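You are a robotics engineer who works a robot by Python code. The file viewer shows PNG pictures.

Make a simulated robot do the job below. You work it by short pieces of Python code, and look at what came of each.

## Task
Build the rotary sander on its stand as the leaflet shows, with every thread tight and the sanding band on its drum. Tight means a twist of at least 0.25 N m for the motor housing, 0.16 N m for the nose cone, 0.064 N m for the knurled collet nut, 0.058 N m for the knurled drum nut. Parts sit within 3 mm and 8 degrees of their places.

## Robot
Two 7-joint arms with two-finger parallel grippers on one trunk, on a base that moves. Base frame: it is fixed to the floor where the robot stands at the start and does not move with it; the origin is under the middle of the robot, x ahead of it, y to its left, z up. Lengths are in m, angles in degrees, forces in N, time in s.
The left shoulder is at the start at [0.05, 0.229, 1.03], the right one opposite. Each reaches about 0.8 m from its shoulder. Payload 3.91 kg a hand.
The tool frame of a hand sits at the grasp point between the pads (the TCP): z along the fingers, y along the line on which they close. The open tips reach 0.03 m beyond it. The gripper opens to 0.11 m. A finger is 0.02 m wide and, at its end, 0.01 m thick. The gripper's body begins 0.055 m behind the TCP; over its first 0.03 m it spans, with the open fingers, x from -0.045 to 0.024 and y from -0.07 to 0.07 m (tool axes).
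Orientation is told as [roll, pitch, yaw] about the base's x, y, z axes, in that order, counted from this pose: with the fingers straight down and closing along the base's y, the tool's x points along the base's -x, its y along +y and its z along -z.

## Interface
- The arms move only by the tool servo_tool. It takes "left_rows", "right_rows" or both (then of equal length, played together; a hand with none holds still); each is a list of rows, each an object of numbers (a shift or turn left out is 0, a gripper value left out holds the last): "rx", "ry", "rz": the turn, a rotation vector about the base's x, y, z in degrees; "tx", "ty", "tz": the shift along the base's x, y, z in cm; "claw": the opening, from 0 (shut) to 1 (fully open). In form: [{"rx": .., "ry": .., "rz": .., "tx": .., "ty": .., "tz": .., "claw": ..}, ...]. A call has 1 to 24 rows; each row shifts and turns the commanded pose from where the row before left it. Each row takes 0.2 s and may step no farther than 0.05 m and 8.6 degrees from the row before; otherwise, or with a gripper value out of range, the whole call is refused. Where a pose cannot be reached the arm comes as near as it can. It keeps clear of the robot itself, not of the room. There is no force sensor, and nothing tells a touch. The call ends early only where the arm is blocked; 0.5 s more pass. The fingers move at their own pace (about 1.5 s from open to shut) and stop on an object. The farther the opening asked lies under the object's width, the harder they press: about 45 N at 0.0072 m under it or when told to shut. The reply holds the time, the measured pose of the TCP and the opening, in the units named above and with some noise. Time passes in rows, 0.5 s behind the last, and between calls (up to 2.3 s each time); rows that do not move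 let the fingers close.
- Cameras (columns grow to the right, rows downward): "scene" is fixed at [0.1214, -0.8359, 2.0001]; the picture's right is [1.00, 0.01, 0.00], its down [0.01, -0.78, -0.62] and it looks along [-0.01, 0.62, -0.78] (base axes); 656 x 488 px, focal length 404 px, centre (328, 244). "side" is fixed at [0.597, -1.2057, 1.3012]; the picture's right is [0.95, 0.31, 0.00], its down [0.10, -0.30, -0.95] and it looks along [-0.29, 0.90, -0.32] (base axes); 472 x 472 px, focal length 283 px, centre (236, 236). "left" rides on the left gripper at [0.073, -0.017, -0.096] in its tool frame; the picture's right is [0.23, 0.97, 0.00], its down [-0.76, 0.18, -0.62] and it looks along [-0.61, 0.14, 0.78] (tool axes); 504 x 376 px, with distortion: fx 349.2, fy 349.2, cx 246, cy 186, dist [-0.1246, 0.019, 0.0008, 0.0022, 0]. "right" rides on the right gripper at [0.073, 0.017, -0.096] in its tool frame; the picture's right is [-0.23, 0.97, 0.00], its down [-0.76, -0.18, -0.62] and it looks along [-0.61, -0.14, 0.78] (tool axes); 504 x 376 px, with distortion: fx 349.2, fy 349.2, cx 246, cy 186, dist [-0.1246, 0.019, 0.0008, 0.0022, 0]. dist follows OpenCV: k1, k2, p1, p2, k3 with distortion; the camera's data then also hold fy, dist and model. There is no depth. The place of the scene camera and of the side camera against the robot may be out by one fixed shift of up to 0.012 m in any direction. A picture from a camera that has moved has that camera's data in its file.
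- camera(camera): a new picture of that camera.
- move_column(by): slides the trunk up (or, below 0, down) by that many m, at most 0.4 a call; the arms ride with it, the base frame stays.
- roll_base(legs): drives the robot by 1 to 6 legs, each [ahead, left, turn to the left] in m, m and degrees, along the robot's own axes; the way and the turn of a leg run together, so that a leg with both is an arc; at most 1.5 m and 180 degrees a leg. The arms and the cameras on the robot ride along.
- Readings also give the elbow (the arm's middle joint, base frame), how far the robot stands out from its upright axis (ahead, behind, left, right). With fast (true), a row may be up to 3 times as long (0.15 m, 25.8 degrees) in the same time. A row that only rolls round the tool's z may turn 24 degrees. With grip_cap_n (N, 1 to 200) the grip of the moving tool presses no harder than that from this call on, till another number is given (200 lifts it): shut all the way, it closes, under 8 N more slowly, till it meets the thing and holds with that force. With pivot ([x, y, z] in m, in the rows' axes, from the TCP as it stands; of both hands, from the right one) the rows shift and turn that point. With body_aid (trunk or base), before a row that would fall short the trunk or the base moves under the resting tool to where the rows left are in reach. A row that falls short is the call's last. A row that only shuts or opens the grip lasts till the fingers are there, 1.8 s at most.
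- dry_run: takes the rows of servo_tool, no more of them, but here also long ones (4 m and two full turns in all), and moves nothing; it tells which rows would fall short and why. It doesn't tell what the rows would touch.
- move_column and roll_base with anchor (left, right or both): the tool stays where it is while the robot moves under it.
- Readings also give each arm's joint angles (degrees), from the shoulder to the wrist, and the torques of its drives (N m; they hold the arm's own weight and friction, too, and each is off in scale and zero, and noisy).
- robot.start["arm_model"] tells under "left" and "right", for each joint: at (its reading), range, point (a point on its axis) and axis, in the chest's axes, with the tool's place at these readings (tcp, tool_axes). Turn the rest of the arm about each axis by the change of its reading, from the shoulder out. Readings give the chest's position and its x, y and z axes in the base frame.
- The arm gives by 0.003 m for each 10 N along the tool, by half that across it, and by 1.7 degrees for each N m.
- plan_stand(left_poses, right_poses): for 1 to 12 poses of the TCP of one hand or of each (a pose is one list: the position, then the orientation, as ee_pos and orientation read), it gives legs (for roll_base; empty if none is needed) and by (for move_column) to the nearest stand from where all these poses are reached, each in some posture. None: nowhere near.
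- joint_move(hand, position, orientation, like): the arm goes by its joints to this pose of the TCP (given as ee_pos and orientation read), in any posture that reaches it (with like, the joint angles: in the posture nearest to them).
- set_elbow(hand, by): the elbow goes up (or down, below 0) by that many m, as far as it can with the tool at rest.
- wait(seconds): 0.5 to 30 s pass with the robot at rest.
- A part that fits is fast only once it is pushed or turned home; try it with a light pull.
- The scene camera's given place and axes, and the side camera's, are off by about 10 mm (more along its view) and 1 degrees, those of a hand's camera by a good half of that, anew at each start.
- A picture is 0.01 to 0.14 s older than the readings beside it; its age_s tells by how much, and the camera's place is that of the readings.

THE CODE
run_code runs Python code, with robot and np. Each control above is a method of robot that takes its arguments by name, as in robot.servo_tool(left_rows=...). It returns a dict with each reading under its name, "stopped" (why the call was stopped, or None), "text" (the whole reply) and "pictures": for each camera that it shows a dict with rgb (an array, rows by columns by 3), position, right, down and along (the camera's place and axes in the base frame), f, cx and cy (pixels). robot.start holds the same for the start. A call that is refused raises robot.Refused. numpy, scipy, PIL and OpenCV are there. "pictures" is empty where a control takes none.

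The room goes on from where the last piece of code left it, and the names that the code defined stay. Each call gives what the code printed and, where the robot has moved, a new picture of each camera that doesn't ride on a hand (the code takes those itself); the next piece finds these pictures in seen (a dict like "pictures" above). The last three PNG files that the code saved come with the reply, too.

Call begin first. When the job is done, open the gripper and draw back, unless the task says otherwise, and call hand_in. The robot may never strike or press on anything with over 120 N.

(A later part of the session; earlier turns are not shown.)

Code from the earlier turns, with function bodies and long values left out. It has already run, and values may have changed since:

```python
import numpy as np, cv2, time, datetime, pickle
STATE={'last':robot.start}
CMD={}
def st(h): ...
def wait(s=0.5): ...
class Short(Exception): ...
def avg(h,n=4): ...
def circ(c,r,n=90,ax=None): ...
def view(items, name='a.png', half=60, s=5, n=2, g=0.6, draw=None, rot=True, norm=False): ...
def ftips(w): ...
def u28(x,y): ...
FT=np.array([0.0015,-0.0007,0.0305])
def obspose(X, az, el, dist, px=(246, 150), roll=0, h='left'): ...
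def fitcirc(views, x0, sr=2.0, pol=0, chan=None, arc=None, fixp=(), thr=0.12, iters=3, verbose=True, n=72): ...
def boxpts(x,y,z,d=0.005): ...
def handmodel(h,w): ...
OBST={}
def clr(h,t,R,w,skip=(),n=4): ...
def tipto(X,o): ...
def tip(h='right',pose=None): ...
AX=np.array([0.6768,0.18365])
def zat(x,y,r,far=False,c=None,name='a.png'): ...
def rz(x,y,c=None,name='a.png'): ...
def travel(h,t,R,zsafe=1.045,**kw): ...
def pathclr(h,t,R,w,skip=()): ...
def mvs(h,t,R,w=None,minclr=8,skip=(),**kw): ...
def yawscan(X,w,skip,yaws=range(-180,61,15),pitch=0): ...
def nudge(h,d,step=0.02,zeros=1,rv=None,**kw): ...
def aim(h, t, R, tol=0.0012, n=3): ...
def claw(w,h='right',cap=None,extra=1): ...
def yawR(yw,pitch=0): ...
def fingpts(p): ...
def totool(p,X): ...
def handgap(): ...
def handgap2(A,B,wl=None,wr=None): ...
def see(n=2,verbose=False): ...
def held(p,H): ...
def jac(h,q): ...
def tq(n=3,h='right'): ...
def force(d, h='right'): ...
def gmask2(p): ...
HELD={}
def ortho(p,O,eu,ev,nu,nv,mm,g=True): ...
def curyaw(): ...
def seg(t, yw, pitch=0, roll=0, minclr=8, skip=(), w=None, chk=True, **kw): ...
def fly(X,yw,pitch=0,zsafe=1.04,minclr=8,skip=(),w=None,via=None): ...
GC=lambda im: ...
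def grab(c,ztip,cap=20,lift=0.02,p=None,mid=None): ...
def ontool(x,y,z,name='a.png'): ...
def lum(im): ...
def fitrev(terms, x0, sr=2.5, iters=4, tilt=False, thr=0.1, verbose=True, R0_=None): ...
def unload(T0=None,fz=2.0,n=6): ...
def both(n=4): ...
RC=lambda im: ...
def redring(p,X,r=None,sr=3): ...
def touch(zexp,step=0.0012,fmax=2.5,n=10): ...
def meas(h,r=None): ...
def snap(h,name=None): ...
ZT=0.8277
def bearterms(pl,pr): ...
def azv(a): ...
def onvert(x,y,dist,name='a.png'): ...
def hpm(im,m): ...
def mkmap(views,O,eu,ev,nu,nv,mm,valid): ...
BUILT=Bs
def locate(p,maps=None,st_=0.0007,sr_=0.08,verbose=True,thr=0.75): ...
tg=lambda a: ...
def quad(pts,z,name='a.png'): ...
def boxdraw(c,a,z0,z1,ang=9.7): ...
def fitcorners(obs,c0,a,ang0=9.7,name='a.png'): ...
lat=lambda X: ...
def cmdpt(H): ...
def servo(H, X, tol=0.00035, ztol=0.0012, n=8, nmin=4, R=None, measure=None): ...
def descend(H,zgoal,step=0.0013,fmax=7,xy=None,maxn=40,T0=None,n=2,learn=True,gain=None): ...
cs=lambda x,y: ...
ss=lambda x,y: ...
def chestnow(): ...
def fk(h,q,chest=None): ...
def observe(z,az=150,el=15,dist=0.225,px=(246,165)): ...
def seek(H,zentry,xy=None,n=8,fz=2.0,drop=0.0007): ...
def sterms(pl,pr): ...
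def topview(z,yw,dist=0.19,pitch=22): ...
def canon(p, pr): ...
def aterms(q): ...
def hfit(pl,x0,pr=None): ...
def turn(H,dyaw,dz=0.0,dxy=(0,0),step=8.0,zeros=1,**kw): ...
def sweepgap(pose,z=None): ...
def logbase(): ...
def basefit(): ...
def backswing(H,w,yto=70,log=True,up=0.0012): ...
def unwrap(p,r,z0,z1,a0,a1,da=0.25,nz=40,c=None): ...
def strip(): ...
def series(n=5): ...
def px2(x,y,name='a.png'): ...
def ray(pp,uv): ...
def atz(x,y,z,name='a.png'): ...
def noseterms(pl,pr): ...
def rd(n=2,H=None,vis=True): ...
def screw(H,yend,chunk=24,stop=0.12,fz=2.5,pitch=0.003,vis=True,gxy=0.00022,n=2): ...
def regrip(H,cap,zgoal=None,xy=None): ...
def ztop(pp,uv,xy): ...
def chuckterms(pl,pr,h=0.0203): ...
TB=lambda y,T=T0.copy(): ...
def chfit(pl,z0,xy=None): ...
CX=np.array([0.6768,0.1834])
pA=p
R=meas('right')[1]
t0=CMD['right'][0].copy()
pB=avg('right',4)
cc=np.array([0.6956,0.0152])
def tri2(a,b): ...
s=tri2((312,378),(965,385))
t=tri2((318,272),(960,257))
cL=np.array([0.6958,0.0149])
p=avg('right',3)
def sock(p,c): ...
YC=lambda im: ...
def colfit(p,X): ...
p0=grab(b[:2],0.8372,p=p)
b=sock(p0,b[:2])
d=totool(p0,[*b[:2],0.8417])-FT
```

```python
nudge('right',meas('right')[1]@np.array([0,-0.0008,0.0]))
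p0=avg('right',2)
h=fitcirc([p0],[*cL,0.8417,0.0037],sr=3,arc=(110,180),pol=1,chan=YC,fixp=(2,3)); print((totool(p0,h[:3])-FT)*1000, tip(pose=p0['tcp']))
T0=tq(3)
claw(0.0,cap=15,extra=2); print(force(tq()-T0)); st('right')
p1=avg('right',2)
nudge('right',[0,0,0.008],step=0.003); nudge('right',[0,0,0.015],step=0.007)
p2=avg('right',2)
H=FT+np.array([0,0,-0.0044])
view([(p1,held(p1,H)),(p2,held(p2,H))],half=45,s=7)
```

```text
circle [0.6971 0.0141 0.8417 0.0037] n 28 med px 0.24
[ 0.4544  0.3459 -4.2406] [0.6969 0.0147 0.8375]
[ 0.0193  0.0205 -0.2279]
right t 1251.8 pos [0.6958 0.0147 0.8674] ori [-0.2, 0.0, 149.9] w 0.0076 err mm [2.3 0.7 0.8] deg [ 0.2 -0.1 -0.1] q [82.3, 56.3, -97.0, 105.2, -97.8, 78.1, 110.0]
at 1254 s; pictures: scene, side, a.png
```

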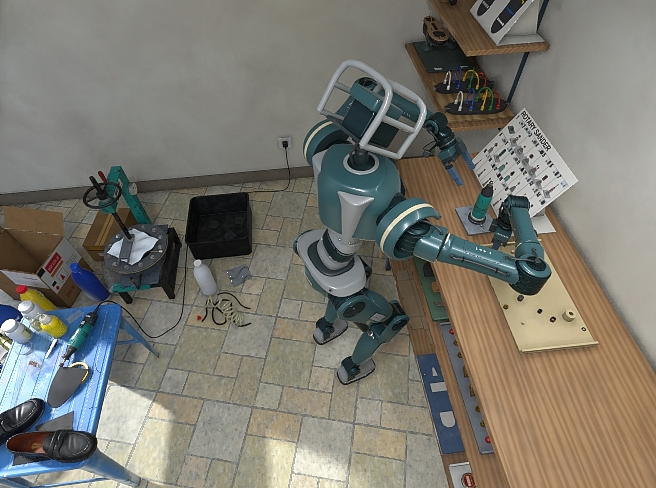

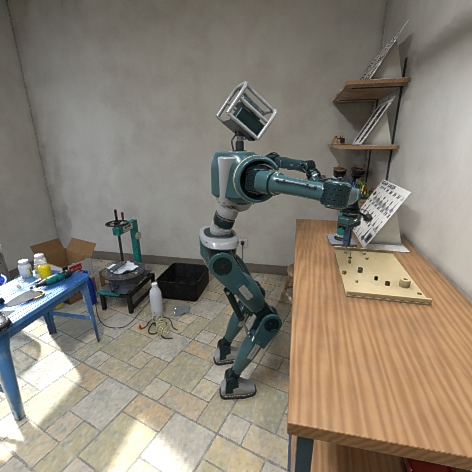

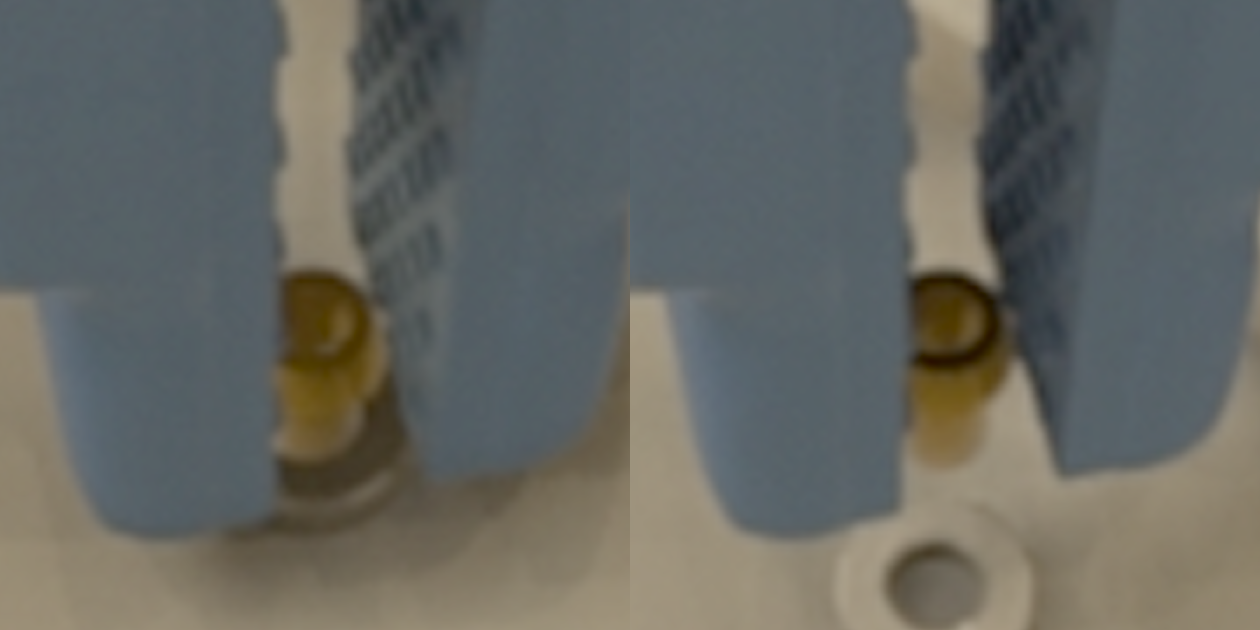

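```python
OBST['collet']=(cL[0],cL[1],0.007,0.831)
HELD['right']=[(H,0.006,-0.015,0.001)]
observe(1.025,az=151,el=8,dist=0.21)
fly([*CX,1.044],-210,zsafe=1.085,minclr=3)
print(handgap())
pl,pr=both()
x0=held(pr,H)
def colterms(pl,pr,h=0.014): return [(pr,'c',0,0.0034,(110,180),1,YC),(pr,'c',-h,0.0026,(0,70),1,YC),(pl,'c',-h,0.0022,(0,70),1),(pl,'s',(-h+0.0012,-0.0075),0.0028,1,1),(pl,'s',(-h+0.0012,-0.0075),0.0028,-1,1)]
x=fitrev(colterms(pl,pr),x0,sr=3); xt=fitrev(colterms(pl,pr),x,sr=1.5,tilt=True)
print(x0,(totool(pr,x[:3])-FT)*1000)
view([(pl,x[:3]-[0,0,0.014]),(pr,x[:3]-[0,0,0.012])],half=40,s=8,draw=[circ(x[:3],0.0034,n=12),circ(x[:3]-[0,0,0.014],0.0026,n=12),circ([*CX,1.0262],0.0033,n=12)])
```

```text
left t 1255.5 pos [0.6025 0.2347 1.0475] ori [-8.8, -48.0, -29.0] w 0.1101 err mm [0. 0. 0.] deg [ 0.  -0.1  0.1] q [95.2, 34.2, -91.7, 107.3, -88.3, 41.2, -168.6]
right t 1260.1 pos [0.6745 0.1843 1.0747] ori [-0.1, 0.0, 150.0] w 0.0076 err mm [0. 0. 0.] deg [ 0.1 -0.1  0. ] q [102.1, 25.7, -86.9, 81.7, -80.4, 99.8, 117.2]
59.5
 loc [0, 121] corr mm [ 1.3  -0.26 -0.58] deg [-0.02  0.02  0.04] med px 0.11
 loc [50, 52] corr mm [-1.26 -0.6  -0.27] deg [-0.01  0.04 -0.02] med px 0.2
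fit [0.6749 0.1834 1.0484] tilt [0. 0.] [(24, 0.05), (4, 1.15), (28, 0.0), (12, 0.01), (12, -0.01)]
fit [0.6745 0.1837 1.0473] tilt [2.1 4.8] [(24, 0.0), (19, 0.02), None, (12, 0.12), (12, 0.01)]
[0.6746 0.1836 1.0488] [ 0.3479  0.0664 -4.0787]
at 1260 s; pictures: scene, side, a.png
```

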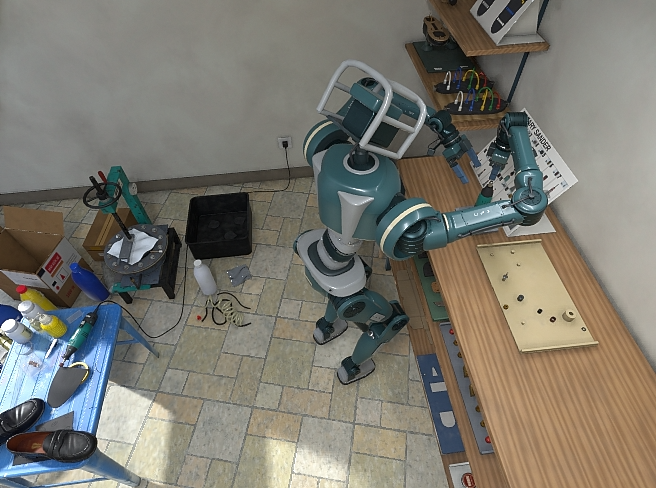

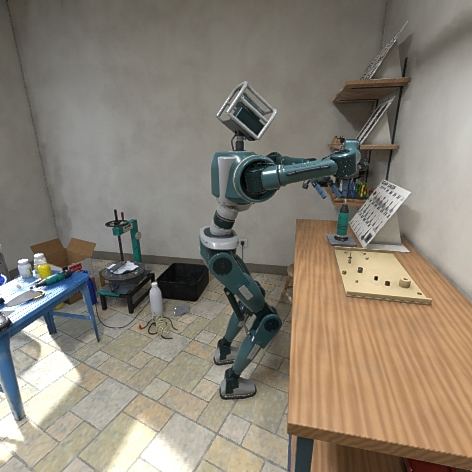

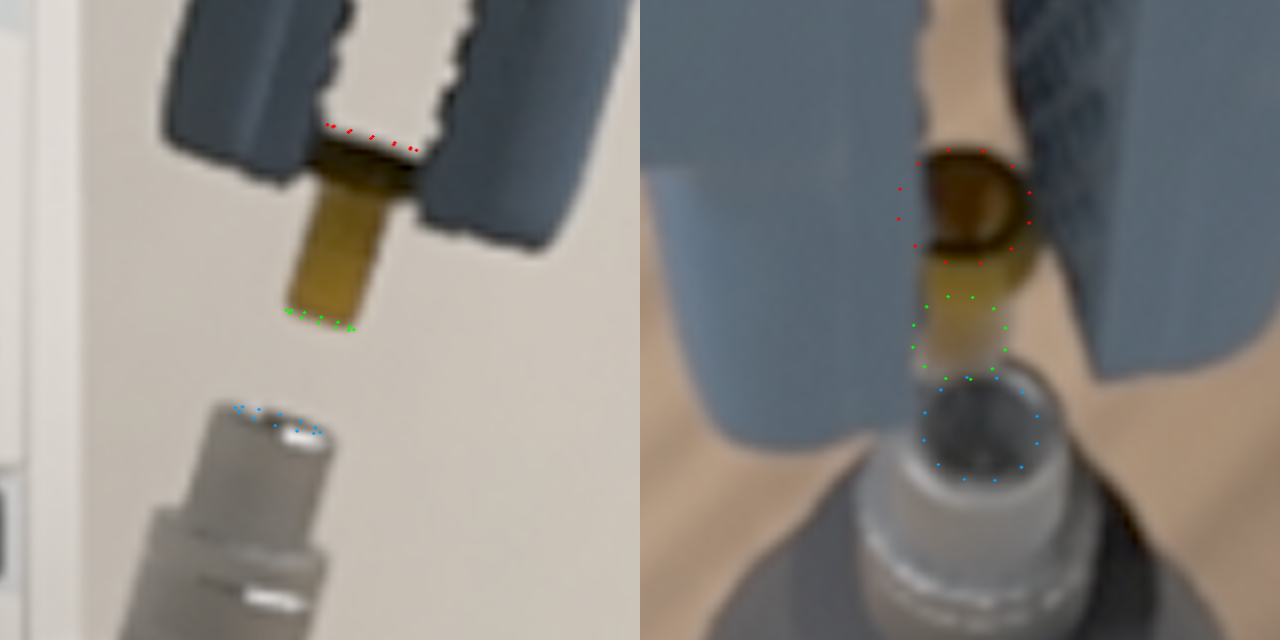

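```python
x=fitrev(colterms(pl,pr,0.0134),x0-[0,0,0.001],sr=2)
m=fitrev([(pl,'c',0,0.0044,(120,180),1),(pl,'s',(-0.006,-0.0015),0.0047,1,1),(pl,'s',(-0.006,-0.0015),0.0047,-1,1),(pr,'c',0,0.0033,(0,120),1)],[*CX,1.0262],sr=2)
Hl=totool(pr,x[:3]-[0,0,0.0134]); CX=m[:2].copy(); print(CX,(Hl-FT)*1000)
servo(Hl,[*CX,1.0292],R=yawR(-210),n=8,tol=0.0003)
T0=tq(4); STATE['T0']=T0
p=descend(Hl,1.015,step=0.0013,fmax=2.0,xy=CX,T0=T0)
pl,pr=both(3); x=held(pr,Hl); print(tip(pose=pr['tcp']))
view([(pl,x+[0,0,0.008]),(pr,x+[0,0,0.008])],half=40,s=8)
```

```text
fit [0.6746 0.1836 1.0479] tilt [0. 0.] [(24, 0.01), (8, 0.69), (28, -0.0), (12, 0.01), (12, -0.01)]
fit [0.6767 0.1834 1.0261] tilt [0. 0.] [(24, 0.0), (12, 0.02), (12, -0.52), (33, 0.02)]
[0.6767 0.1834] [-0.0163  0.0378  9.8809]
  err [ 2.14 -0.15 -5.33]  err [0.47 0.67 1.34]  err [-0.29  0.41  0.31]  err [ 0.04 -0.47 -2.09]  err [-0.18 -0.74 -1.37]  err [-0.31  0.02  0.5 ]  err [-0.45  0.58  0.52]  err [-0.17  0.25  0.3 ]
  at [ 0.35 -0.52] z 1.02823 lag 0.0 F [0. 0. 0.] w 0.0076
  at [-0.38 -0.48] z 1.0278 lag 0.9 F [-0.2 -0.2  0.7] w 0.0076
  at [ 0.66 -0.27] z 1.02663 lag 1.0 F [-0.1  0.1 -0.1] w 0.0076
  at [0.5  0.13] z 1.02398 lag -0.3 F [-0.1  0.1 -0.1] w 0.0076
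  at [ 0.34 -0.01] z 1.02298 lag -0.0 F [ 0.  0. -0.] w 0.0076
  at [0.52 0.03] z 1.02199 lag 0.3 F [ 0.   0.  -0.1] w 0.0076
  at [-0.52  0.04] z 1.0209 lag 0.5 F [-0.2 -0.1  0.1] w 0.0076
  at [0.43 0.05] z 1.0196 lag 0.5 F [-0.1  0.1  0.1] w 0.0076
  at [0.28 0.09] z 1.0181 lag 0.3 F [-0.   0.1 -0.3] w 0.0076
  at [0.17 0.12] z 1.01749 lag 1.0 F [-0.  -0.1 -0.8] w 0.0076
  at [-0.06  0.08] z 1.01744 lag 2.2 F [ 0.1  0.  -4.4] w 0.0076
  blocked
 loc [0, 123] corr mm [ 1.32 -0.28 -0.53] deg [-0.02  0.01  0.03] med px 0.11
 loc [64, 45] corr mm [-1.37  0.15  0.26] deg [0.03 0.05 0.01] med px 0.19
[0.6766 0.1835 1.0273]
at 1276 s; pictures: scene, side, a.png
```

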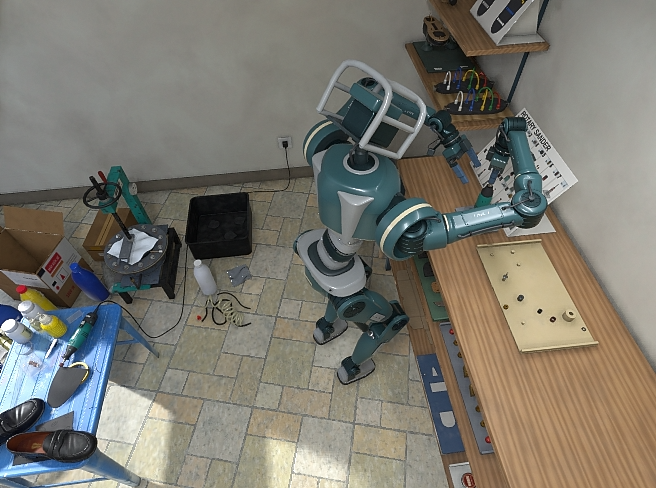

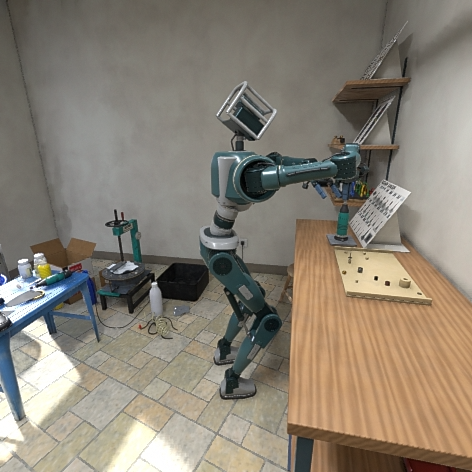

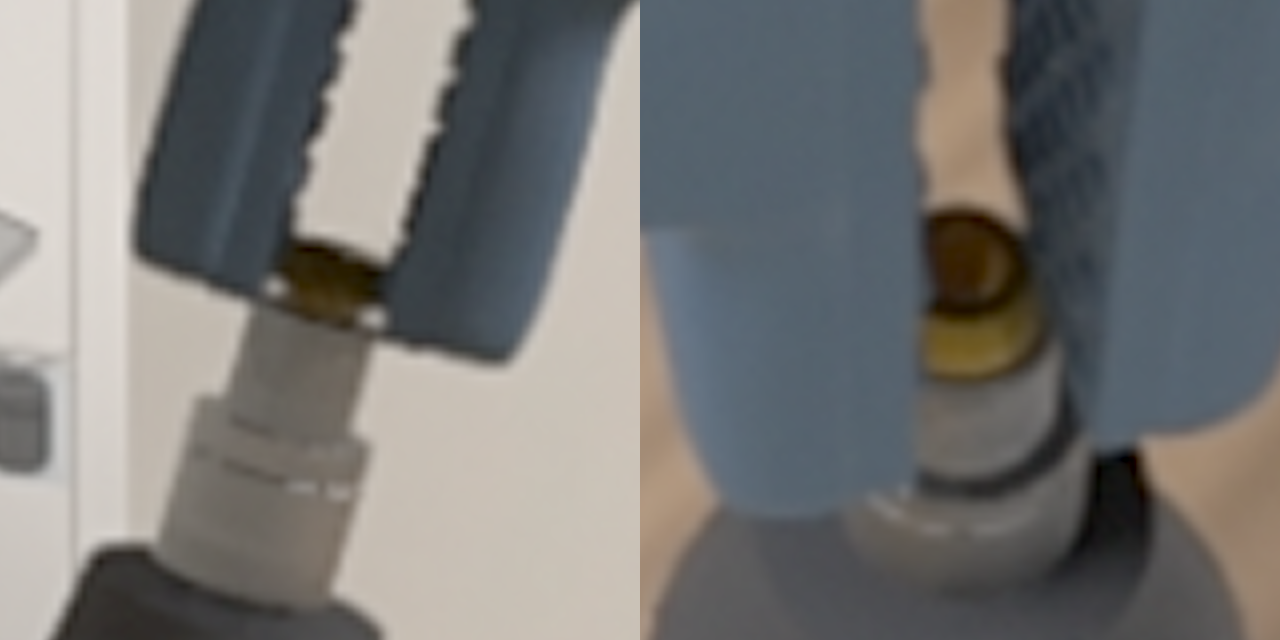

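```python
unload(fz=0.3)
claw(0.018,extra=1); HELD['right']=[]
nudge('right',[0,0,0.012],step=0.006)
pl0,pr0=both(3)
claw(0.0,cap=20,extra=1)
servo(FT,[*CX,1.0335],R=yawR(-210),n=3,nmin=2,tol=0.001)
T0=tq(4); STATE['T0']=T0
p=descend(FT,1.026,step=0.0014,fmax=11,xy=CX,T0=T0,learn=False)
nudge('right',[0,0,0.02],step=0.008)
claw(0.022)
pl,pr=both(3)
X=np.array([*CX,1.026])
view([(pl0,X),(pl,X),(pr,X)],half=35,s=7,n=3)
```

```text
unload F [-0.   0.  -4.5]
  unload F [-0.2 -0.1 -0.2]
 loc [0, 123] corr mm [ 1.3  -0.22 -0.54] deg [-0.02  0.02  0.02] med px 0.11
 loc [58, 3] corr mm [-1.97 -0.53  0.49] deg [-0.03  0.1   0.01] med px 0.15
  err [ 0.1   0.13 -6.31]  err [ 0.33 -0.19  0.46]  err [-0.26  0.53  0.01]
  at [ 0.53 -0.78] z 1.03396 lag 0.0 F [0. 0. 0.] w 0.0001
  at [ 0.49 -0.71] z 1.03224 lag -0.3 F [ 0.2  0.1 -1.5] w 0.0001
  at [ 0.4  -0.77] z 1.03222 lag 1.1 F [ 0.2  0.  -2.7] w 0.0001
  at [ 0.05 -0.68] z 1.03224 lag 2.5 F [ 0.2  0.  -4.4] w 0.0001
  at [ 0.62 -0.24] z 1.03224 lag 3.9 F [ 0.4 -0.3 -8.5] w 0.0001
  at [0.29 0.09] z 1.03227 lag 5.3 F [  0.3  -0.1 -10.2] w 0.0001
  at [0.68 0.29] z 1.03228 lag 6.7 F [  0.5  -0.1 -12.1] w 0.0001
  blocked
 loc [0, 120] corr mm [ 1.34 -0.34 -0.61] deg [-0.02  0.01  0.03] med px 0.1
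 loc [59, 54] corr mm [-1.34 -0.81  0.2 ] deg [0.07 0.02 0.05] med px 0.18
at 1293 s; pictures: scene, side, a.png
```

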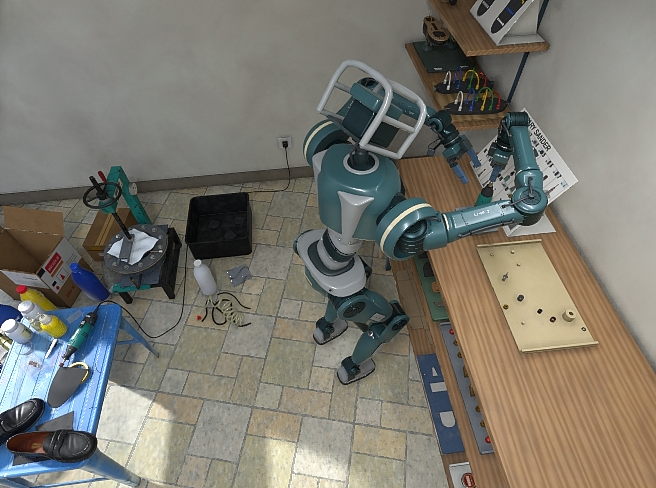

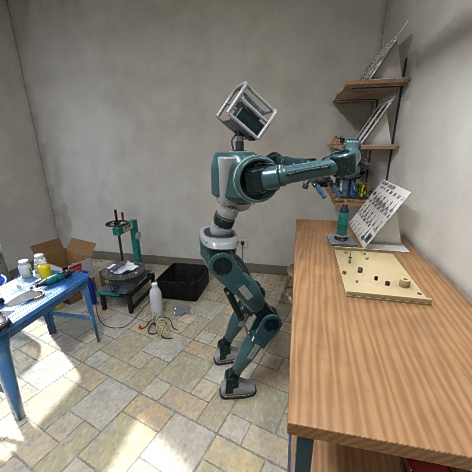

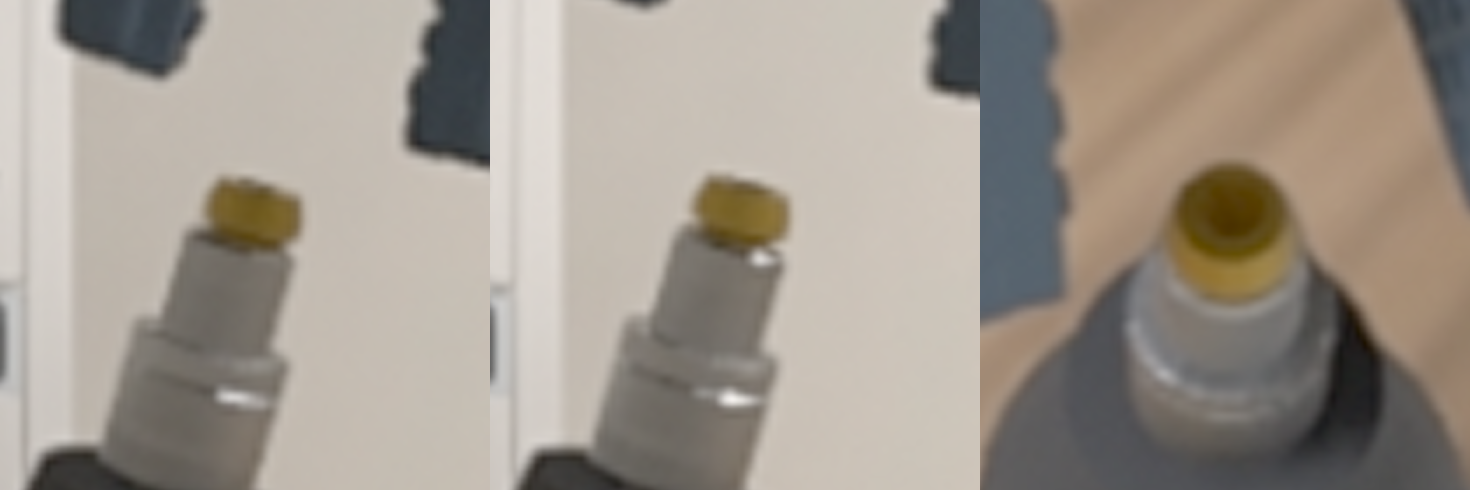

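```python
BUILT.append((0.0048,1.025,1.032)); OBST['spindle']=(AX[0],AX[1],0.0075,1.032)
c=OBST['cnut']; print(c)
yawscan([c[0],c[1],ZT+0.006],0.03,('cnut',),yaws=range(-255,-149,15))
R=yawR(-210)
fly(np.array([c[0],c[1],0.868])+R@np.array([0.055,0,0]),-210,zsafe=1.09,w=0.06)
pB=avg('right',4)
claw(0.03); seg(tipto([c[0],c[1],0.862],R)[0],-210,skip=('cnut',)); wait(0.5)
pA=avg('right',4)
X=np.array([c[0],c[1],0.836])
view([(pA,X),(pB,X)],half=40,s=8,g=0.6)
```

```text
(0.7381, -0.1718, 0.0095, 0.846)
-255 [(27.6, 'fing', 'dnut'), (42.0, 'fing', 'drum'), (62.4, 'body', 'mandrel')] ik 0.0 [  85.   82. -102.  103.  -95.   74.  127.]
-240 [(29.0, 'fing', 'dnut'), (48.2, 'fing', 'drum'), (62.8, 'body', 'mandrel')] ik 0.0 [  85.   82. -102.  103.  -95.   74.  112.]
-225 [(27.2, 'fing', 'dnut'), (52.5, 'fing', 'drum'), (58.1, 'fing', 'mandrel')] ik 0.0 [  85.   83. -102.  103.  -95.   74.   97.]
-210 [(27.7, 'fing', 'dnut'), (48.7, 'fing', 'drum'), (50.5, 'fing', 'mandrel')] ik 0.0 [  85.   83. -102.  103.  -95.   74.   82.]
-195 [(31.4, 'fing', 'dnut'), (42.7, 'fing', 'drum'), (44.7, 'fing', 'mandrel')] ik 0.0 [  85.   83. -102.  103.  -95.   74.   66.]
-180 [(37.1, 'fing', 'drum'), (37.2, 'fing', 'dnut'), (41.8, 'fing', 'mandrel')] ik 0.0 [  85.   83. -102.  103.  -95.   74.   51.]
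-165 [(32.8, 'fing', 'drum'), (42.6, 'fing', 'mandrel'), (42.8, 'fing', 'dnut')] ik 0.0 [  85.   83. -102.  103.  -95.   74.   36.]
-150 [(31.8, 'fing', 'drum'), (43.1, 'fing', 'mandrel'), (44.8, 'body', 'mandrel')] ik 0.0 [  85.   83. -102.  103.  -95.   74.   21.]
right t 1299.7 pos [ 0.7839 -0.1978  0.8989] ori [-0.1, 0.0, 150.1] w 0.0601 err mm [0. 0. 0.] deg [ 0.1 -0.   0.1] q [82.9, 81.1, -93.2, 92.2, -91.4, 79.6, 71.4]
at 1304 s; pictures: scene, side, a.png
```

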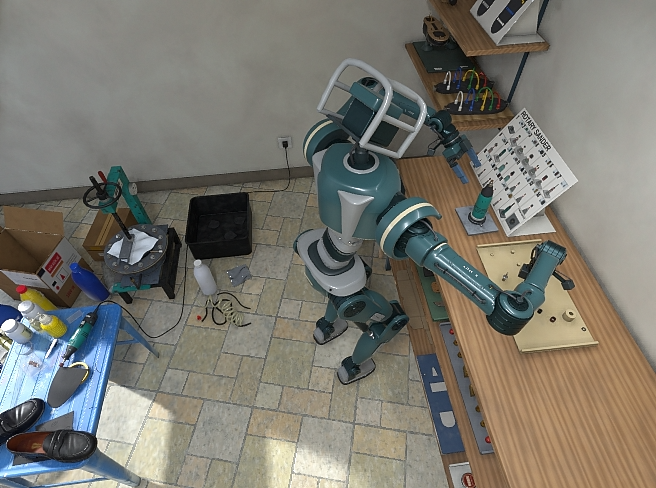

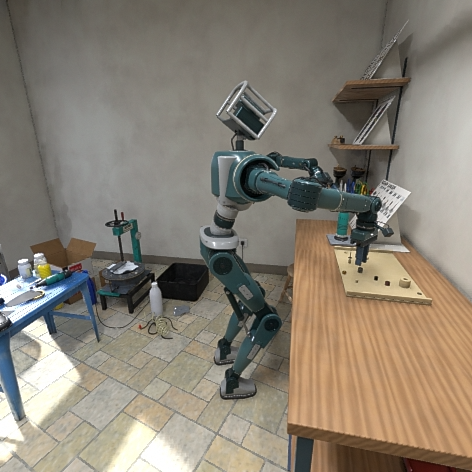

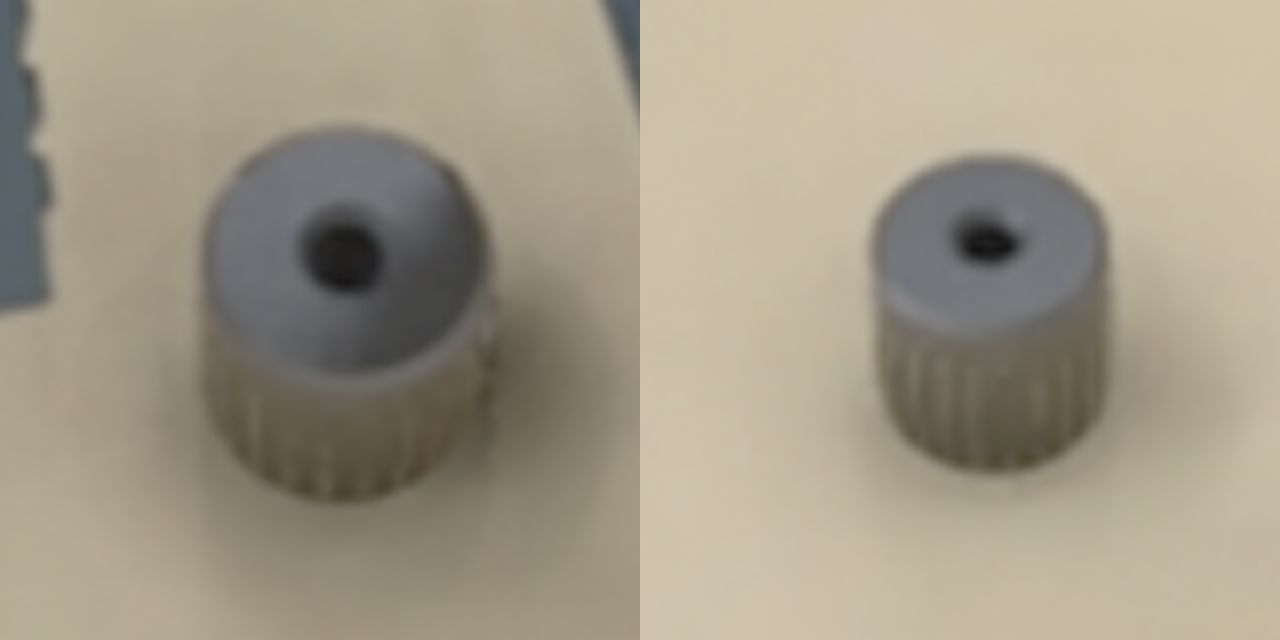

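```python
t=tri2((345,252),(988,240)); print(t)
for pp,u in ((pA,(345,252)),(pB,(988,240))):
    b=fitcirc([pp],[*t[:2],ZT,0.0085],sr=3,arc=(0,80),fixp=(2,),pol=1)
    zt=ztop(*px2(*u),b[:2]); print(zt)
    f=fitcirc([pp],[*zt,0.008],sr=2,fixp=(2,),arc=(60,180),pol=1)
    f=fitcirc([pp],[*zt,0.0022],sr=2,fixp=(2,),pol=1)
print(np.linalg.norm(atz(198,320,0.837)-atz(497,320,0.837)),np.linalg.norm(atz(872,320,0.837)-atz(1114,320,0.837)))
zN=t[2]
h=fitcirc([pA],[*t,0.0022],sr=2,fixp=(2,),pol=1)
p0=grab(h[:2],ZT+0.0085,p=pA)
h=fitcirc([p0],[*h[:3],0.0022],sr=4,fixp=(2,),pol=1); d=totool(p0,h[:3])-FT; print(d*1000)
view([(p0,X)],half=55,s=6,draw=[circ(h[:3],0.008,n=24)],name='b.png')
```

```text
[ 0.7389 -0.1701  0.8441]
circle [ 0.7388 -0.1706  0.8277  0.0084] n 30 med px 0.1
[ 0.7387 -0.1706  0.8442]
circle [ 0.7388 -0.1706  0.8442  0.0082] n 43 med px 0.12
circle [ 0.7389 -0.1709  0.8442  0.0021] n 66 med px 0.13
circle [ 0.7392 -0.1697  0.8277  0.0083] n 32 med px 0.0
[ 0.7392 -0.1697  0.8442]
circle [ 0.7396 -0.17    0.8442  0.0084] n 46 med px 0.02
circle [ 0.7394 -0.1699  0.8442  0.0017] n 72 med px 0.13
0.017563130679035248 0.017332574128602587
circle [ 0.7389 -0.1709  0.8441  0.0021] n 66 med px 0.13
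tip [ 0.7384 -0.172   0.836 ]
circle [ 0.7389 -0.1714  0.8441  0.0021] n 67 med px 0.15
[ 0.163  -0.7819 -8.1165]
at 1306 s; pictures: scene, side, b.png
```

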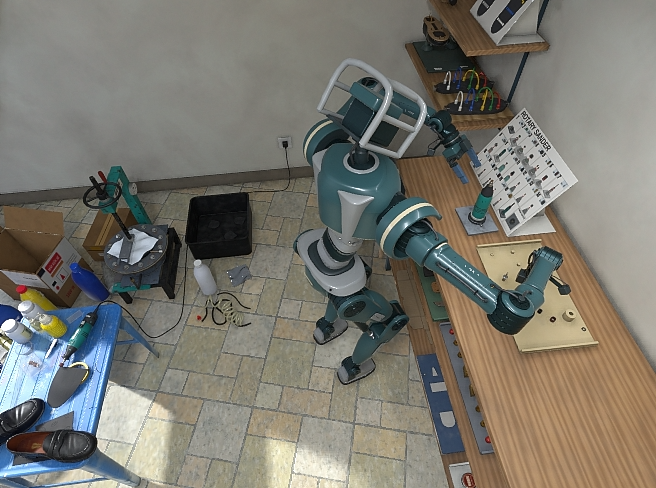

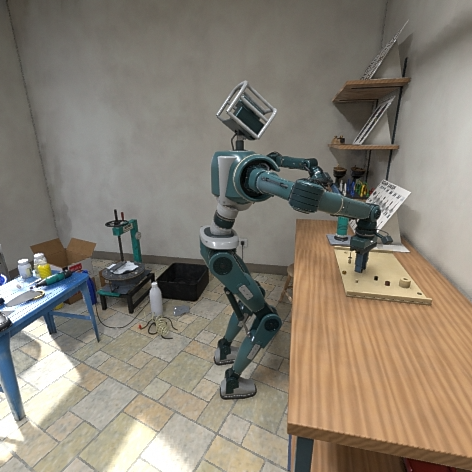

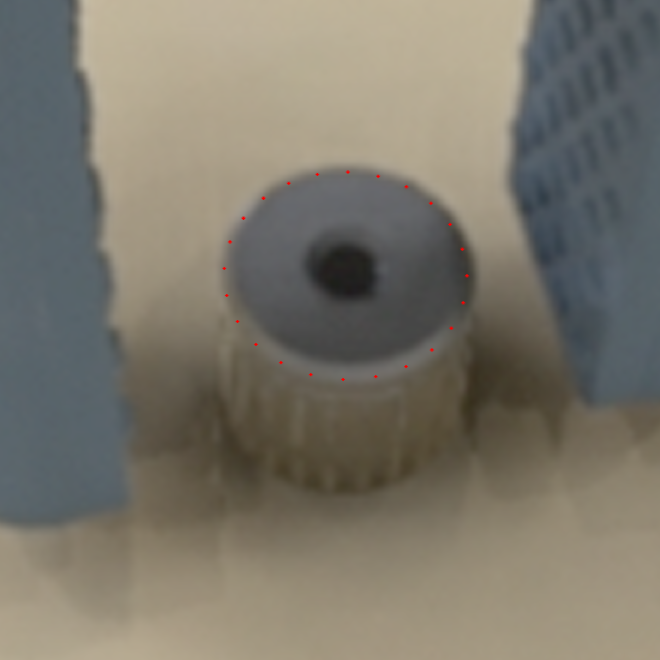

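```python
nudge('right',meas('right')[1]@np.array([0.0003,-0.0009,0.0]))
T0=tq(3)
claw(0.0,cap=25,extra=2); print(force(tq()-T0)); st('right')
p1=avg('right',2); h=fitcirc([p1],[*h[:3],0.0021],sr=4,fixp=(2,),pol=1); H=totool(p1,h[:3]); print((H-FT)*1000)
nudge('right',[0,0,0.025],step=0.007)
del OBST['cnut']
HELD['right']=[(H,0.01,-0.018,0.001)]
fly([*CX,1.049],-210,zsafe=1.09,minclr=3)
pl,pr=both()
x0=held(pr,H)
def nutterms(pl,pr,h=0.0165): return [(pr,'c',0,0.0021,(0,180),1),(pr,'c',0,0.0083,(130,180),1),(pl,'c',-h,0.0082,(0,60),1),(pl,'c',0,0.008,(130,180),1),(pl,'s',(-h+0.001,-h+0.005),0.0085,1,1),(pl,'s',(-h+0.001,-h+0.005),0.0085,-1,1)]
x=fitrev(nutterms(pl,pr),x0,sr=3)
print(x0,(totool(pr,x[:3])-FT)*1000)
view([(pl,x[:3]-[0,0,0.016]),(pr,x[:3]-[0,0,0.012])],half=50,s=6,draw=[circ(x[:3],0.0082,n=16),circ(x[:3]-[0,0,0.0165],0.0083,n=16),circ([*CX,1.0311],0.0034,n=8)])
```

```text
[ 0.0595 -0.0318 -0.5309]
right t 1309.5 pos [ 0.7379 -0.1707  0.8667] ori [-0.1, 0.0, 150.1] w 0.0159 err mm [-0.9 -1.   2.2] deg [ 0.1 -0.   0.1] q [78.3, 82.4, -94.5, 103.0, -95.2, 74.5, 81.4]
circle [ 0.7397 -0.1704  0.8441  0.0027] n 60 med px 0.14
[-0.3179  0.2103 -7.766 ]
right t 1315.5 pos [0.676  0.1834 1.0794] ori [-0.1, 0.0, 150.1] w 0.0159 err mm [0. 0. 0.] deg [ 0.1 -0.   0.1] q [100.8, 25.8, -84.5, 81.7, -81.8, 101.2, 117.3]
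 loc [0, 124] corr mm [ 1.51 -0.25 -0.8 ] deg [-0.02  0.01  0.03] med px 0.1
 loc [53, 40] corr mm [-1.99  0.41  0.63] deg [ 0.02  0.06 -0.03] med px 0.19
fit [0.6754 0.183  1.056 ] tilt [0. 0.] [(52, -0.32), (20, -0.12), (24, 0.0), None, (12, 0.13), (12, -0.0)]
[0.6751 0.1833 1.0567] [ 0.1485  0.2577 -7.0505]
at 1316 s; pictures: scene, side, a.png
```

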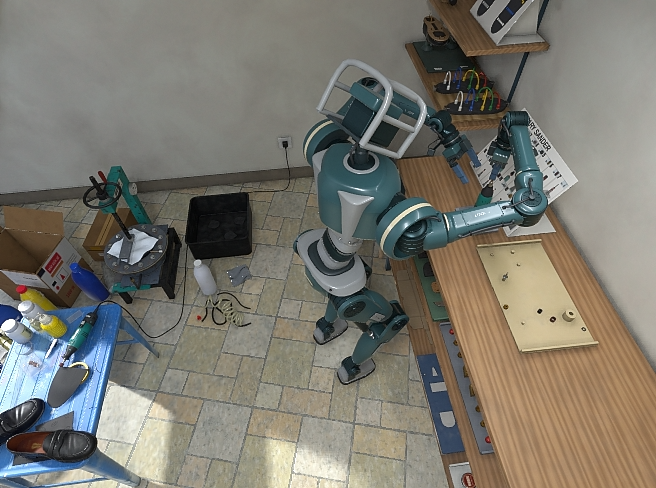

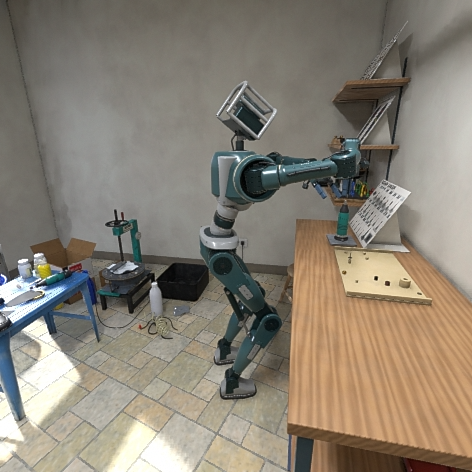

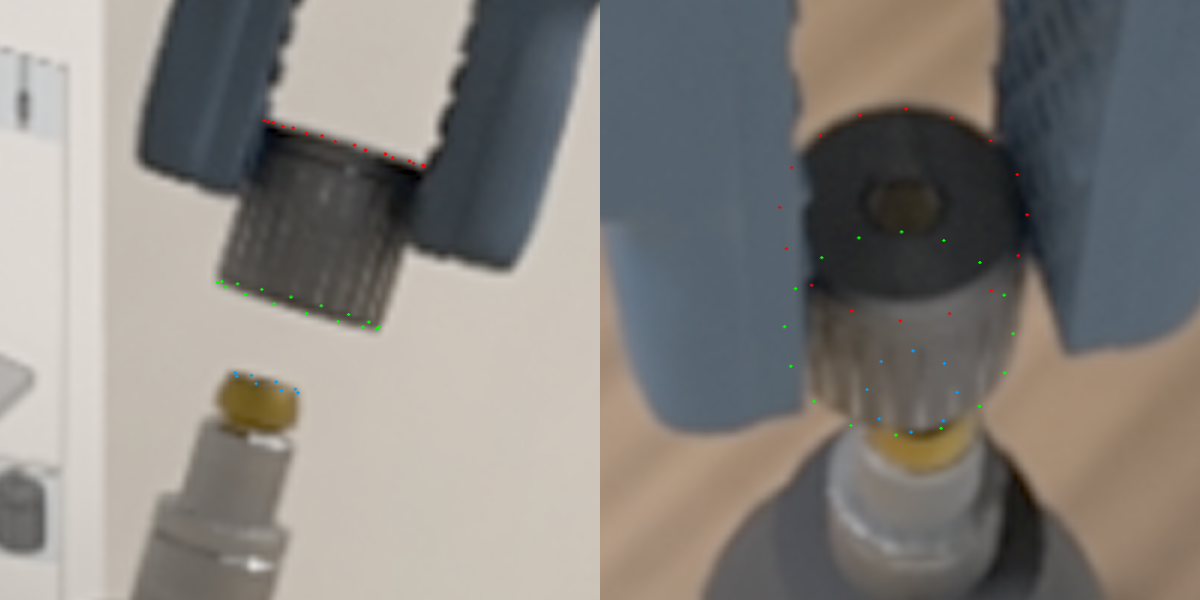

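```python
Hk=totool(pr,x[:3]-[0,0,0.0165])+np.array([-0.0002,0,0])
servo(Hk,[*CX,1.034],R=yawR(-210),n=7)
T0=tq(4); STATE['T0']=T0
p=descend(Hk,1.015,step=0.0013,fmax=3,xy=CX,T0=T0)
pl,pr=both(3); x=held(pr,Hk); print(tip(pose=pr['tcp']))
view([(pl,x),(pr,x+[0,0,0.008])],half=45,s=7)
```

```text
err [ 1.42  0.27 -5.49]  err [ 0.67  0.35 -0.07]  err [ 0.44 -0.56  0.49]  err [ 0.45 -0.52 -0.37]  err [ 0.47 -0.76  0.14]  err [ 0.4   0.64 -1.25]  err [ 0.65  0.47 -0.46]
  at [-0.56 -0.63] z 1.03442 lag 0.0 F [0. 0. 0.] w 0.0159
  at [-0.5 -0.5] z 1.03329 lag 0.2 F [ 0.1 -0.   0.1] w 0.0159
  at [-0.37 -0.33] z 1.03203 lag 0.2 F [0.1 0.1 0. ] w 0.0159
  at [-0.8  -0.38] z 1.03062 lag 0.1 F [-0.1 -0.1  0.3] w 0.0159
  at [-1.04 -0.41] z 1.02944 lag 0.2 F [ 0.1  0.1 -0.3] w 0.0159
  at [-1.   -0.52] z 1.0284 lag 0.5 F [ 0.   0.  -0.9] w 0.0159
  at [-0.9  -0.48] z 1.02739 lag 0.8 F [ 0.1  0.1 -0.9] w 0.0159
  at [-0.83 -1.45] z 1.0254 lag 0.1 F [-0.3 -0.2 -0.5] w 0.0159
  at [-0.68 -1.33] z 1.02426 lag 0.2 F [-0.1 -0.3 -0.2] w 0.0159
  at [-0.77 -0.28] z 1.02213 lag -0.6 F [0.1 0.1 0.2] w 0.0159
  at [-0.77 -0.42] z 1.02055 lag -0.9 F [-0.   0.   1.4] w 0.0159
  at [-0.83 -0.45] z 1.02056 lag 0.4 F [ 0.   0.1 -2.3] w 0.0159
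  at [-0.91 -0.41] z 1.02061 lag 1.8 F [-0.   0.  -4.9] w 0.0159
  blocked
 loc [0, 122] corr mm [ 1.37 -0.32 -0.62] deg [-0.02  0.01  0.04] med px 0.1
 loc [60, 52] corr mm [-0.9   0.2  -0.03] deg [ 0.04  0.02 -0.02] med px 0.19
[0.6759 0.1832 1.03  ]
at 1333 s; pictures: scene, side, a.png
```

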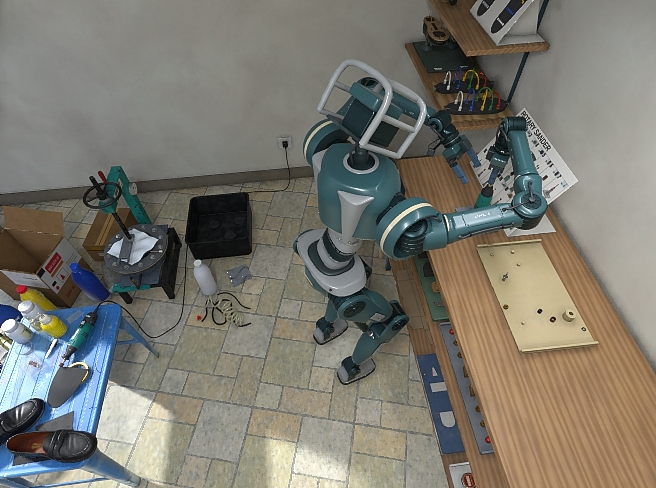

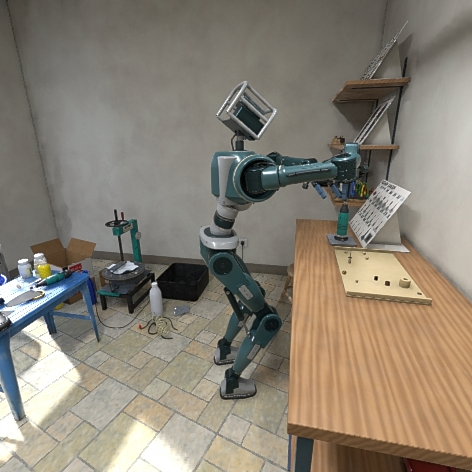

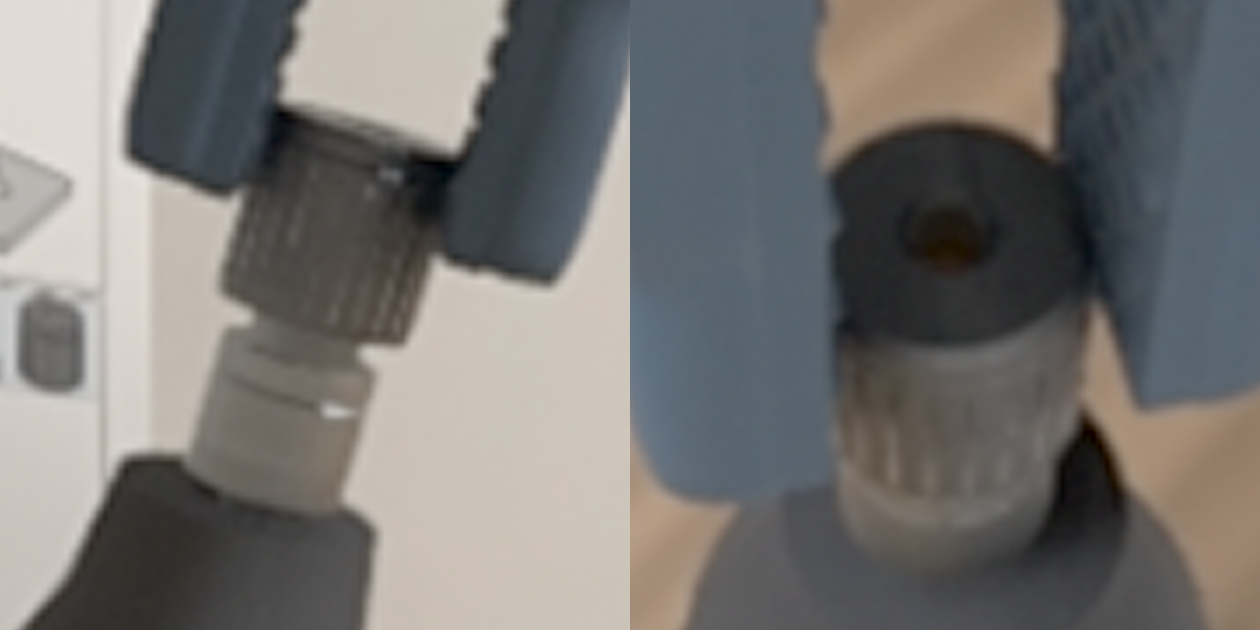

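```python
TB=lambda y,T=T0.copy(): T
screw(Hk,-258,chunk=12,stop=0.13,fz=4,pitch=0.001)
tR=meas('right')[0]
for az in (156,162):
    try:
        print(sweepgap(obspose([*AX,1.02],az,4,0.26,px=(246,165))))
        observe(1.02,az=az,el=4,dist=0.26); break
    except Short: pass
pl,pr=both(4); x=held(pr,Hk); plk=[pl]
view([(pl,x),(pr,x+[0,0,0.008])],half=45,s=7)
```

```text
-210 F [-0.1  0.  -4.6] twist -0.035 -0.030 [  -1.6   -0.5 1021. ] vis [  -1.07   -0.69 1020.59] w 0.0159
-222 F [-0.3 -0.3 -2.6] twist 0.055 0.035 [  -1.7   -0.5 1021. ] vis [  -1.22   -0.65 1020.36] w 0.0159
-234 F [-0.3  0.1 -5.1] twist 0.035 0.010 [  -1.1    0.6 1022.3] vis [  -1.37   -0.09 1020.44] w 0.0159
-246 F [ 0.1  0.1 -4.9] twist 0.015 0.020 [  -1.1    0.7 1019.7] vis [  -0.86    0.12 1020.24] w 0.0159
-258 F [ 0.3  0.2 -5.1] twist 0.025 0.040 [  -0.6    0.4 1019.7] vis [  -0.41   -0.18 1020.26] w 0.0159
58.6
left t 1339.4 pos [0.5509 0.2485 1.0378] ori [-8.9, -52.0, -23.9] w 0.1101 err mm [0. 0. 0.] deg [-0.  -0.1  0.1] q [93.7, 44.8, -93.8, 121.8, -103.8, 36.7, -153.6]
 loc [0, 159] corr mm [ 1.47  0.85 -1.17] deg [-0.05  0.02  0.08] med px 0.09
 loc [18, 96] corr mm [-0.71  0.15 -0.21] deg [0.04 0.09 0.03] med px 0.15
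at 1339 s; pictures: scene, side, a.png
```

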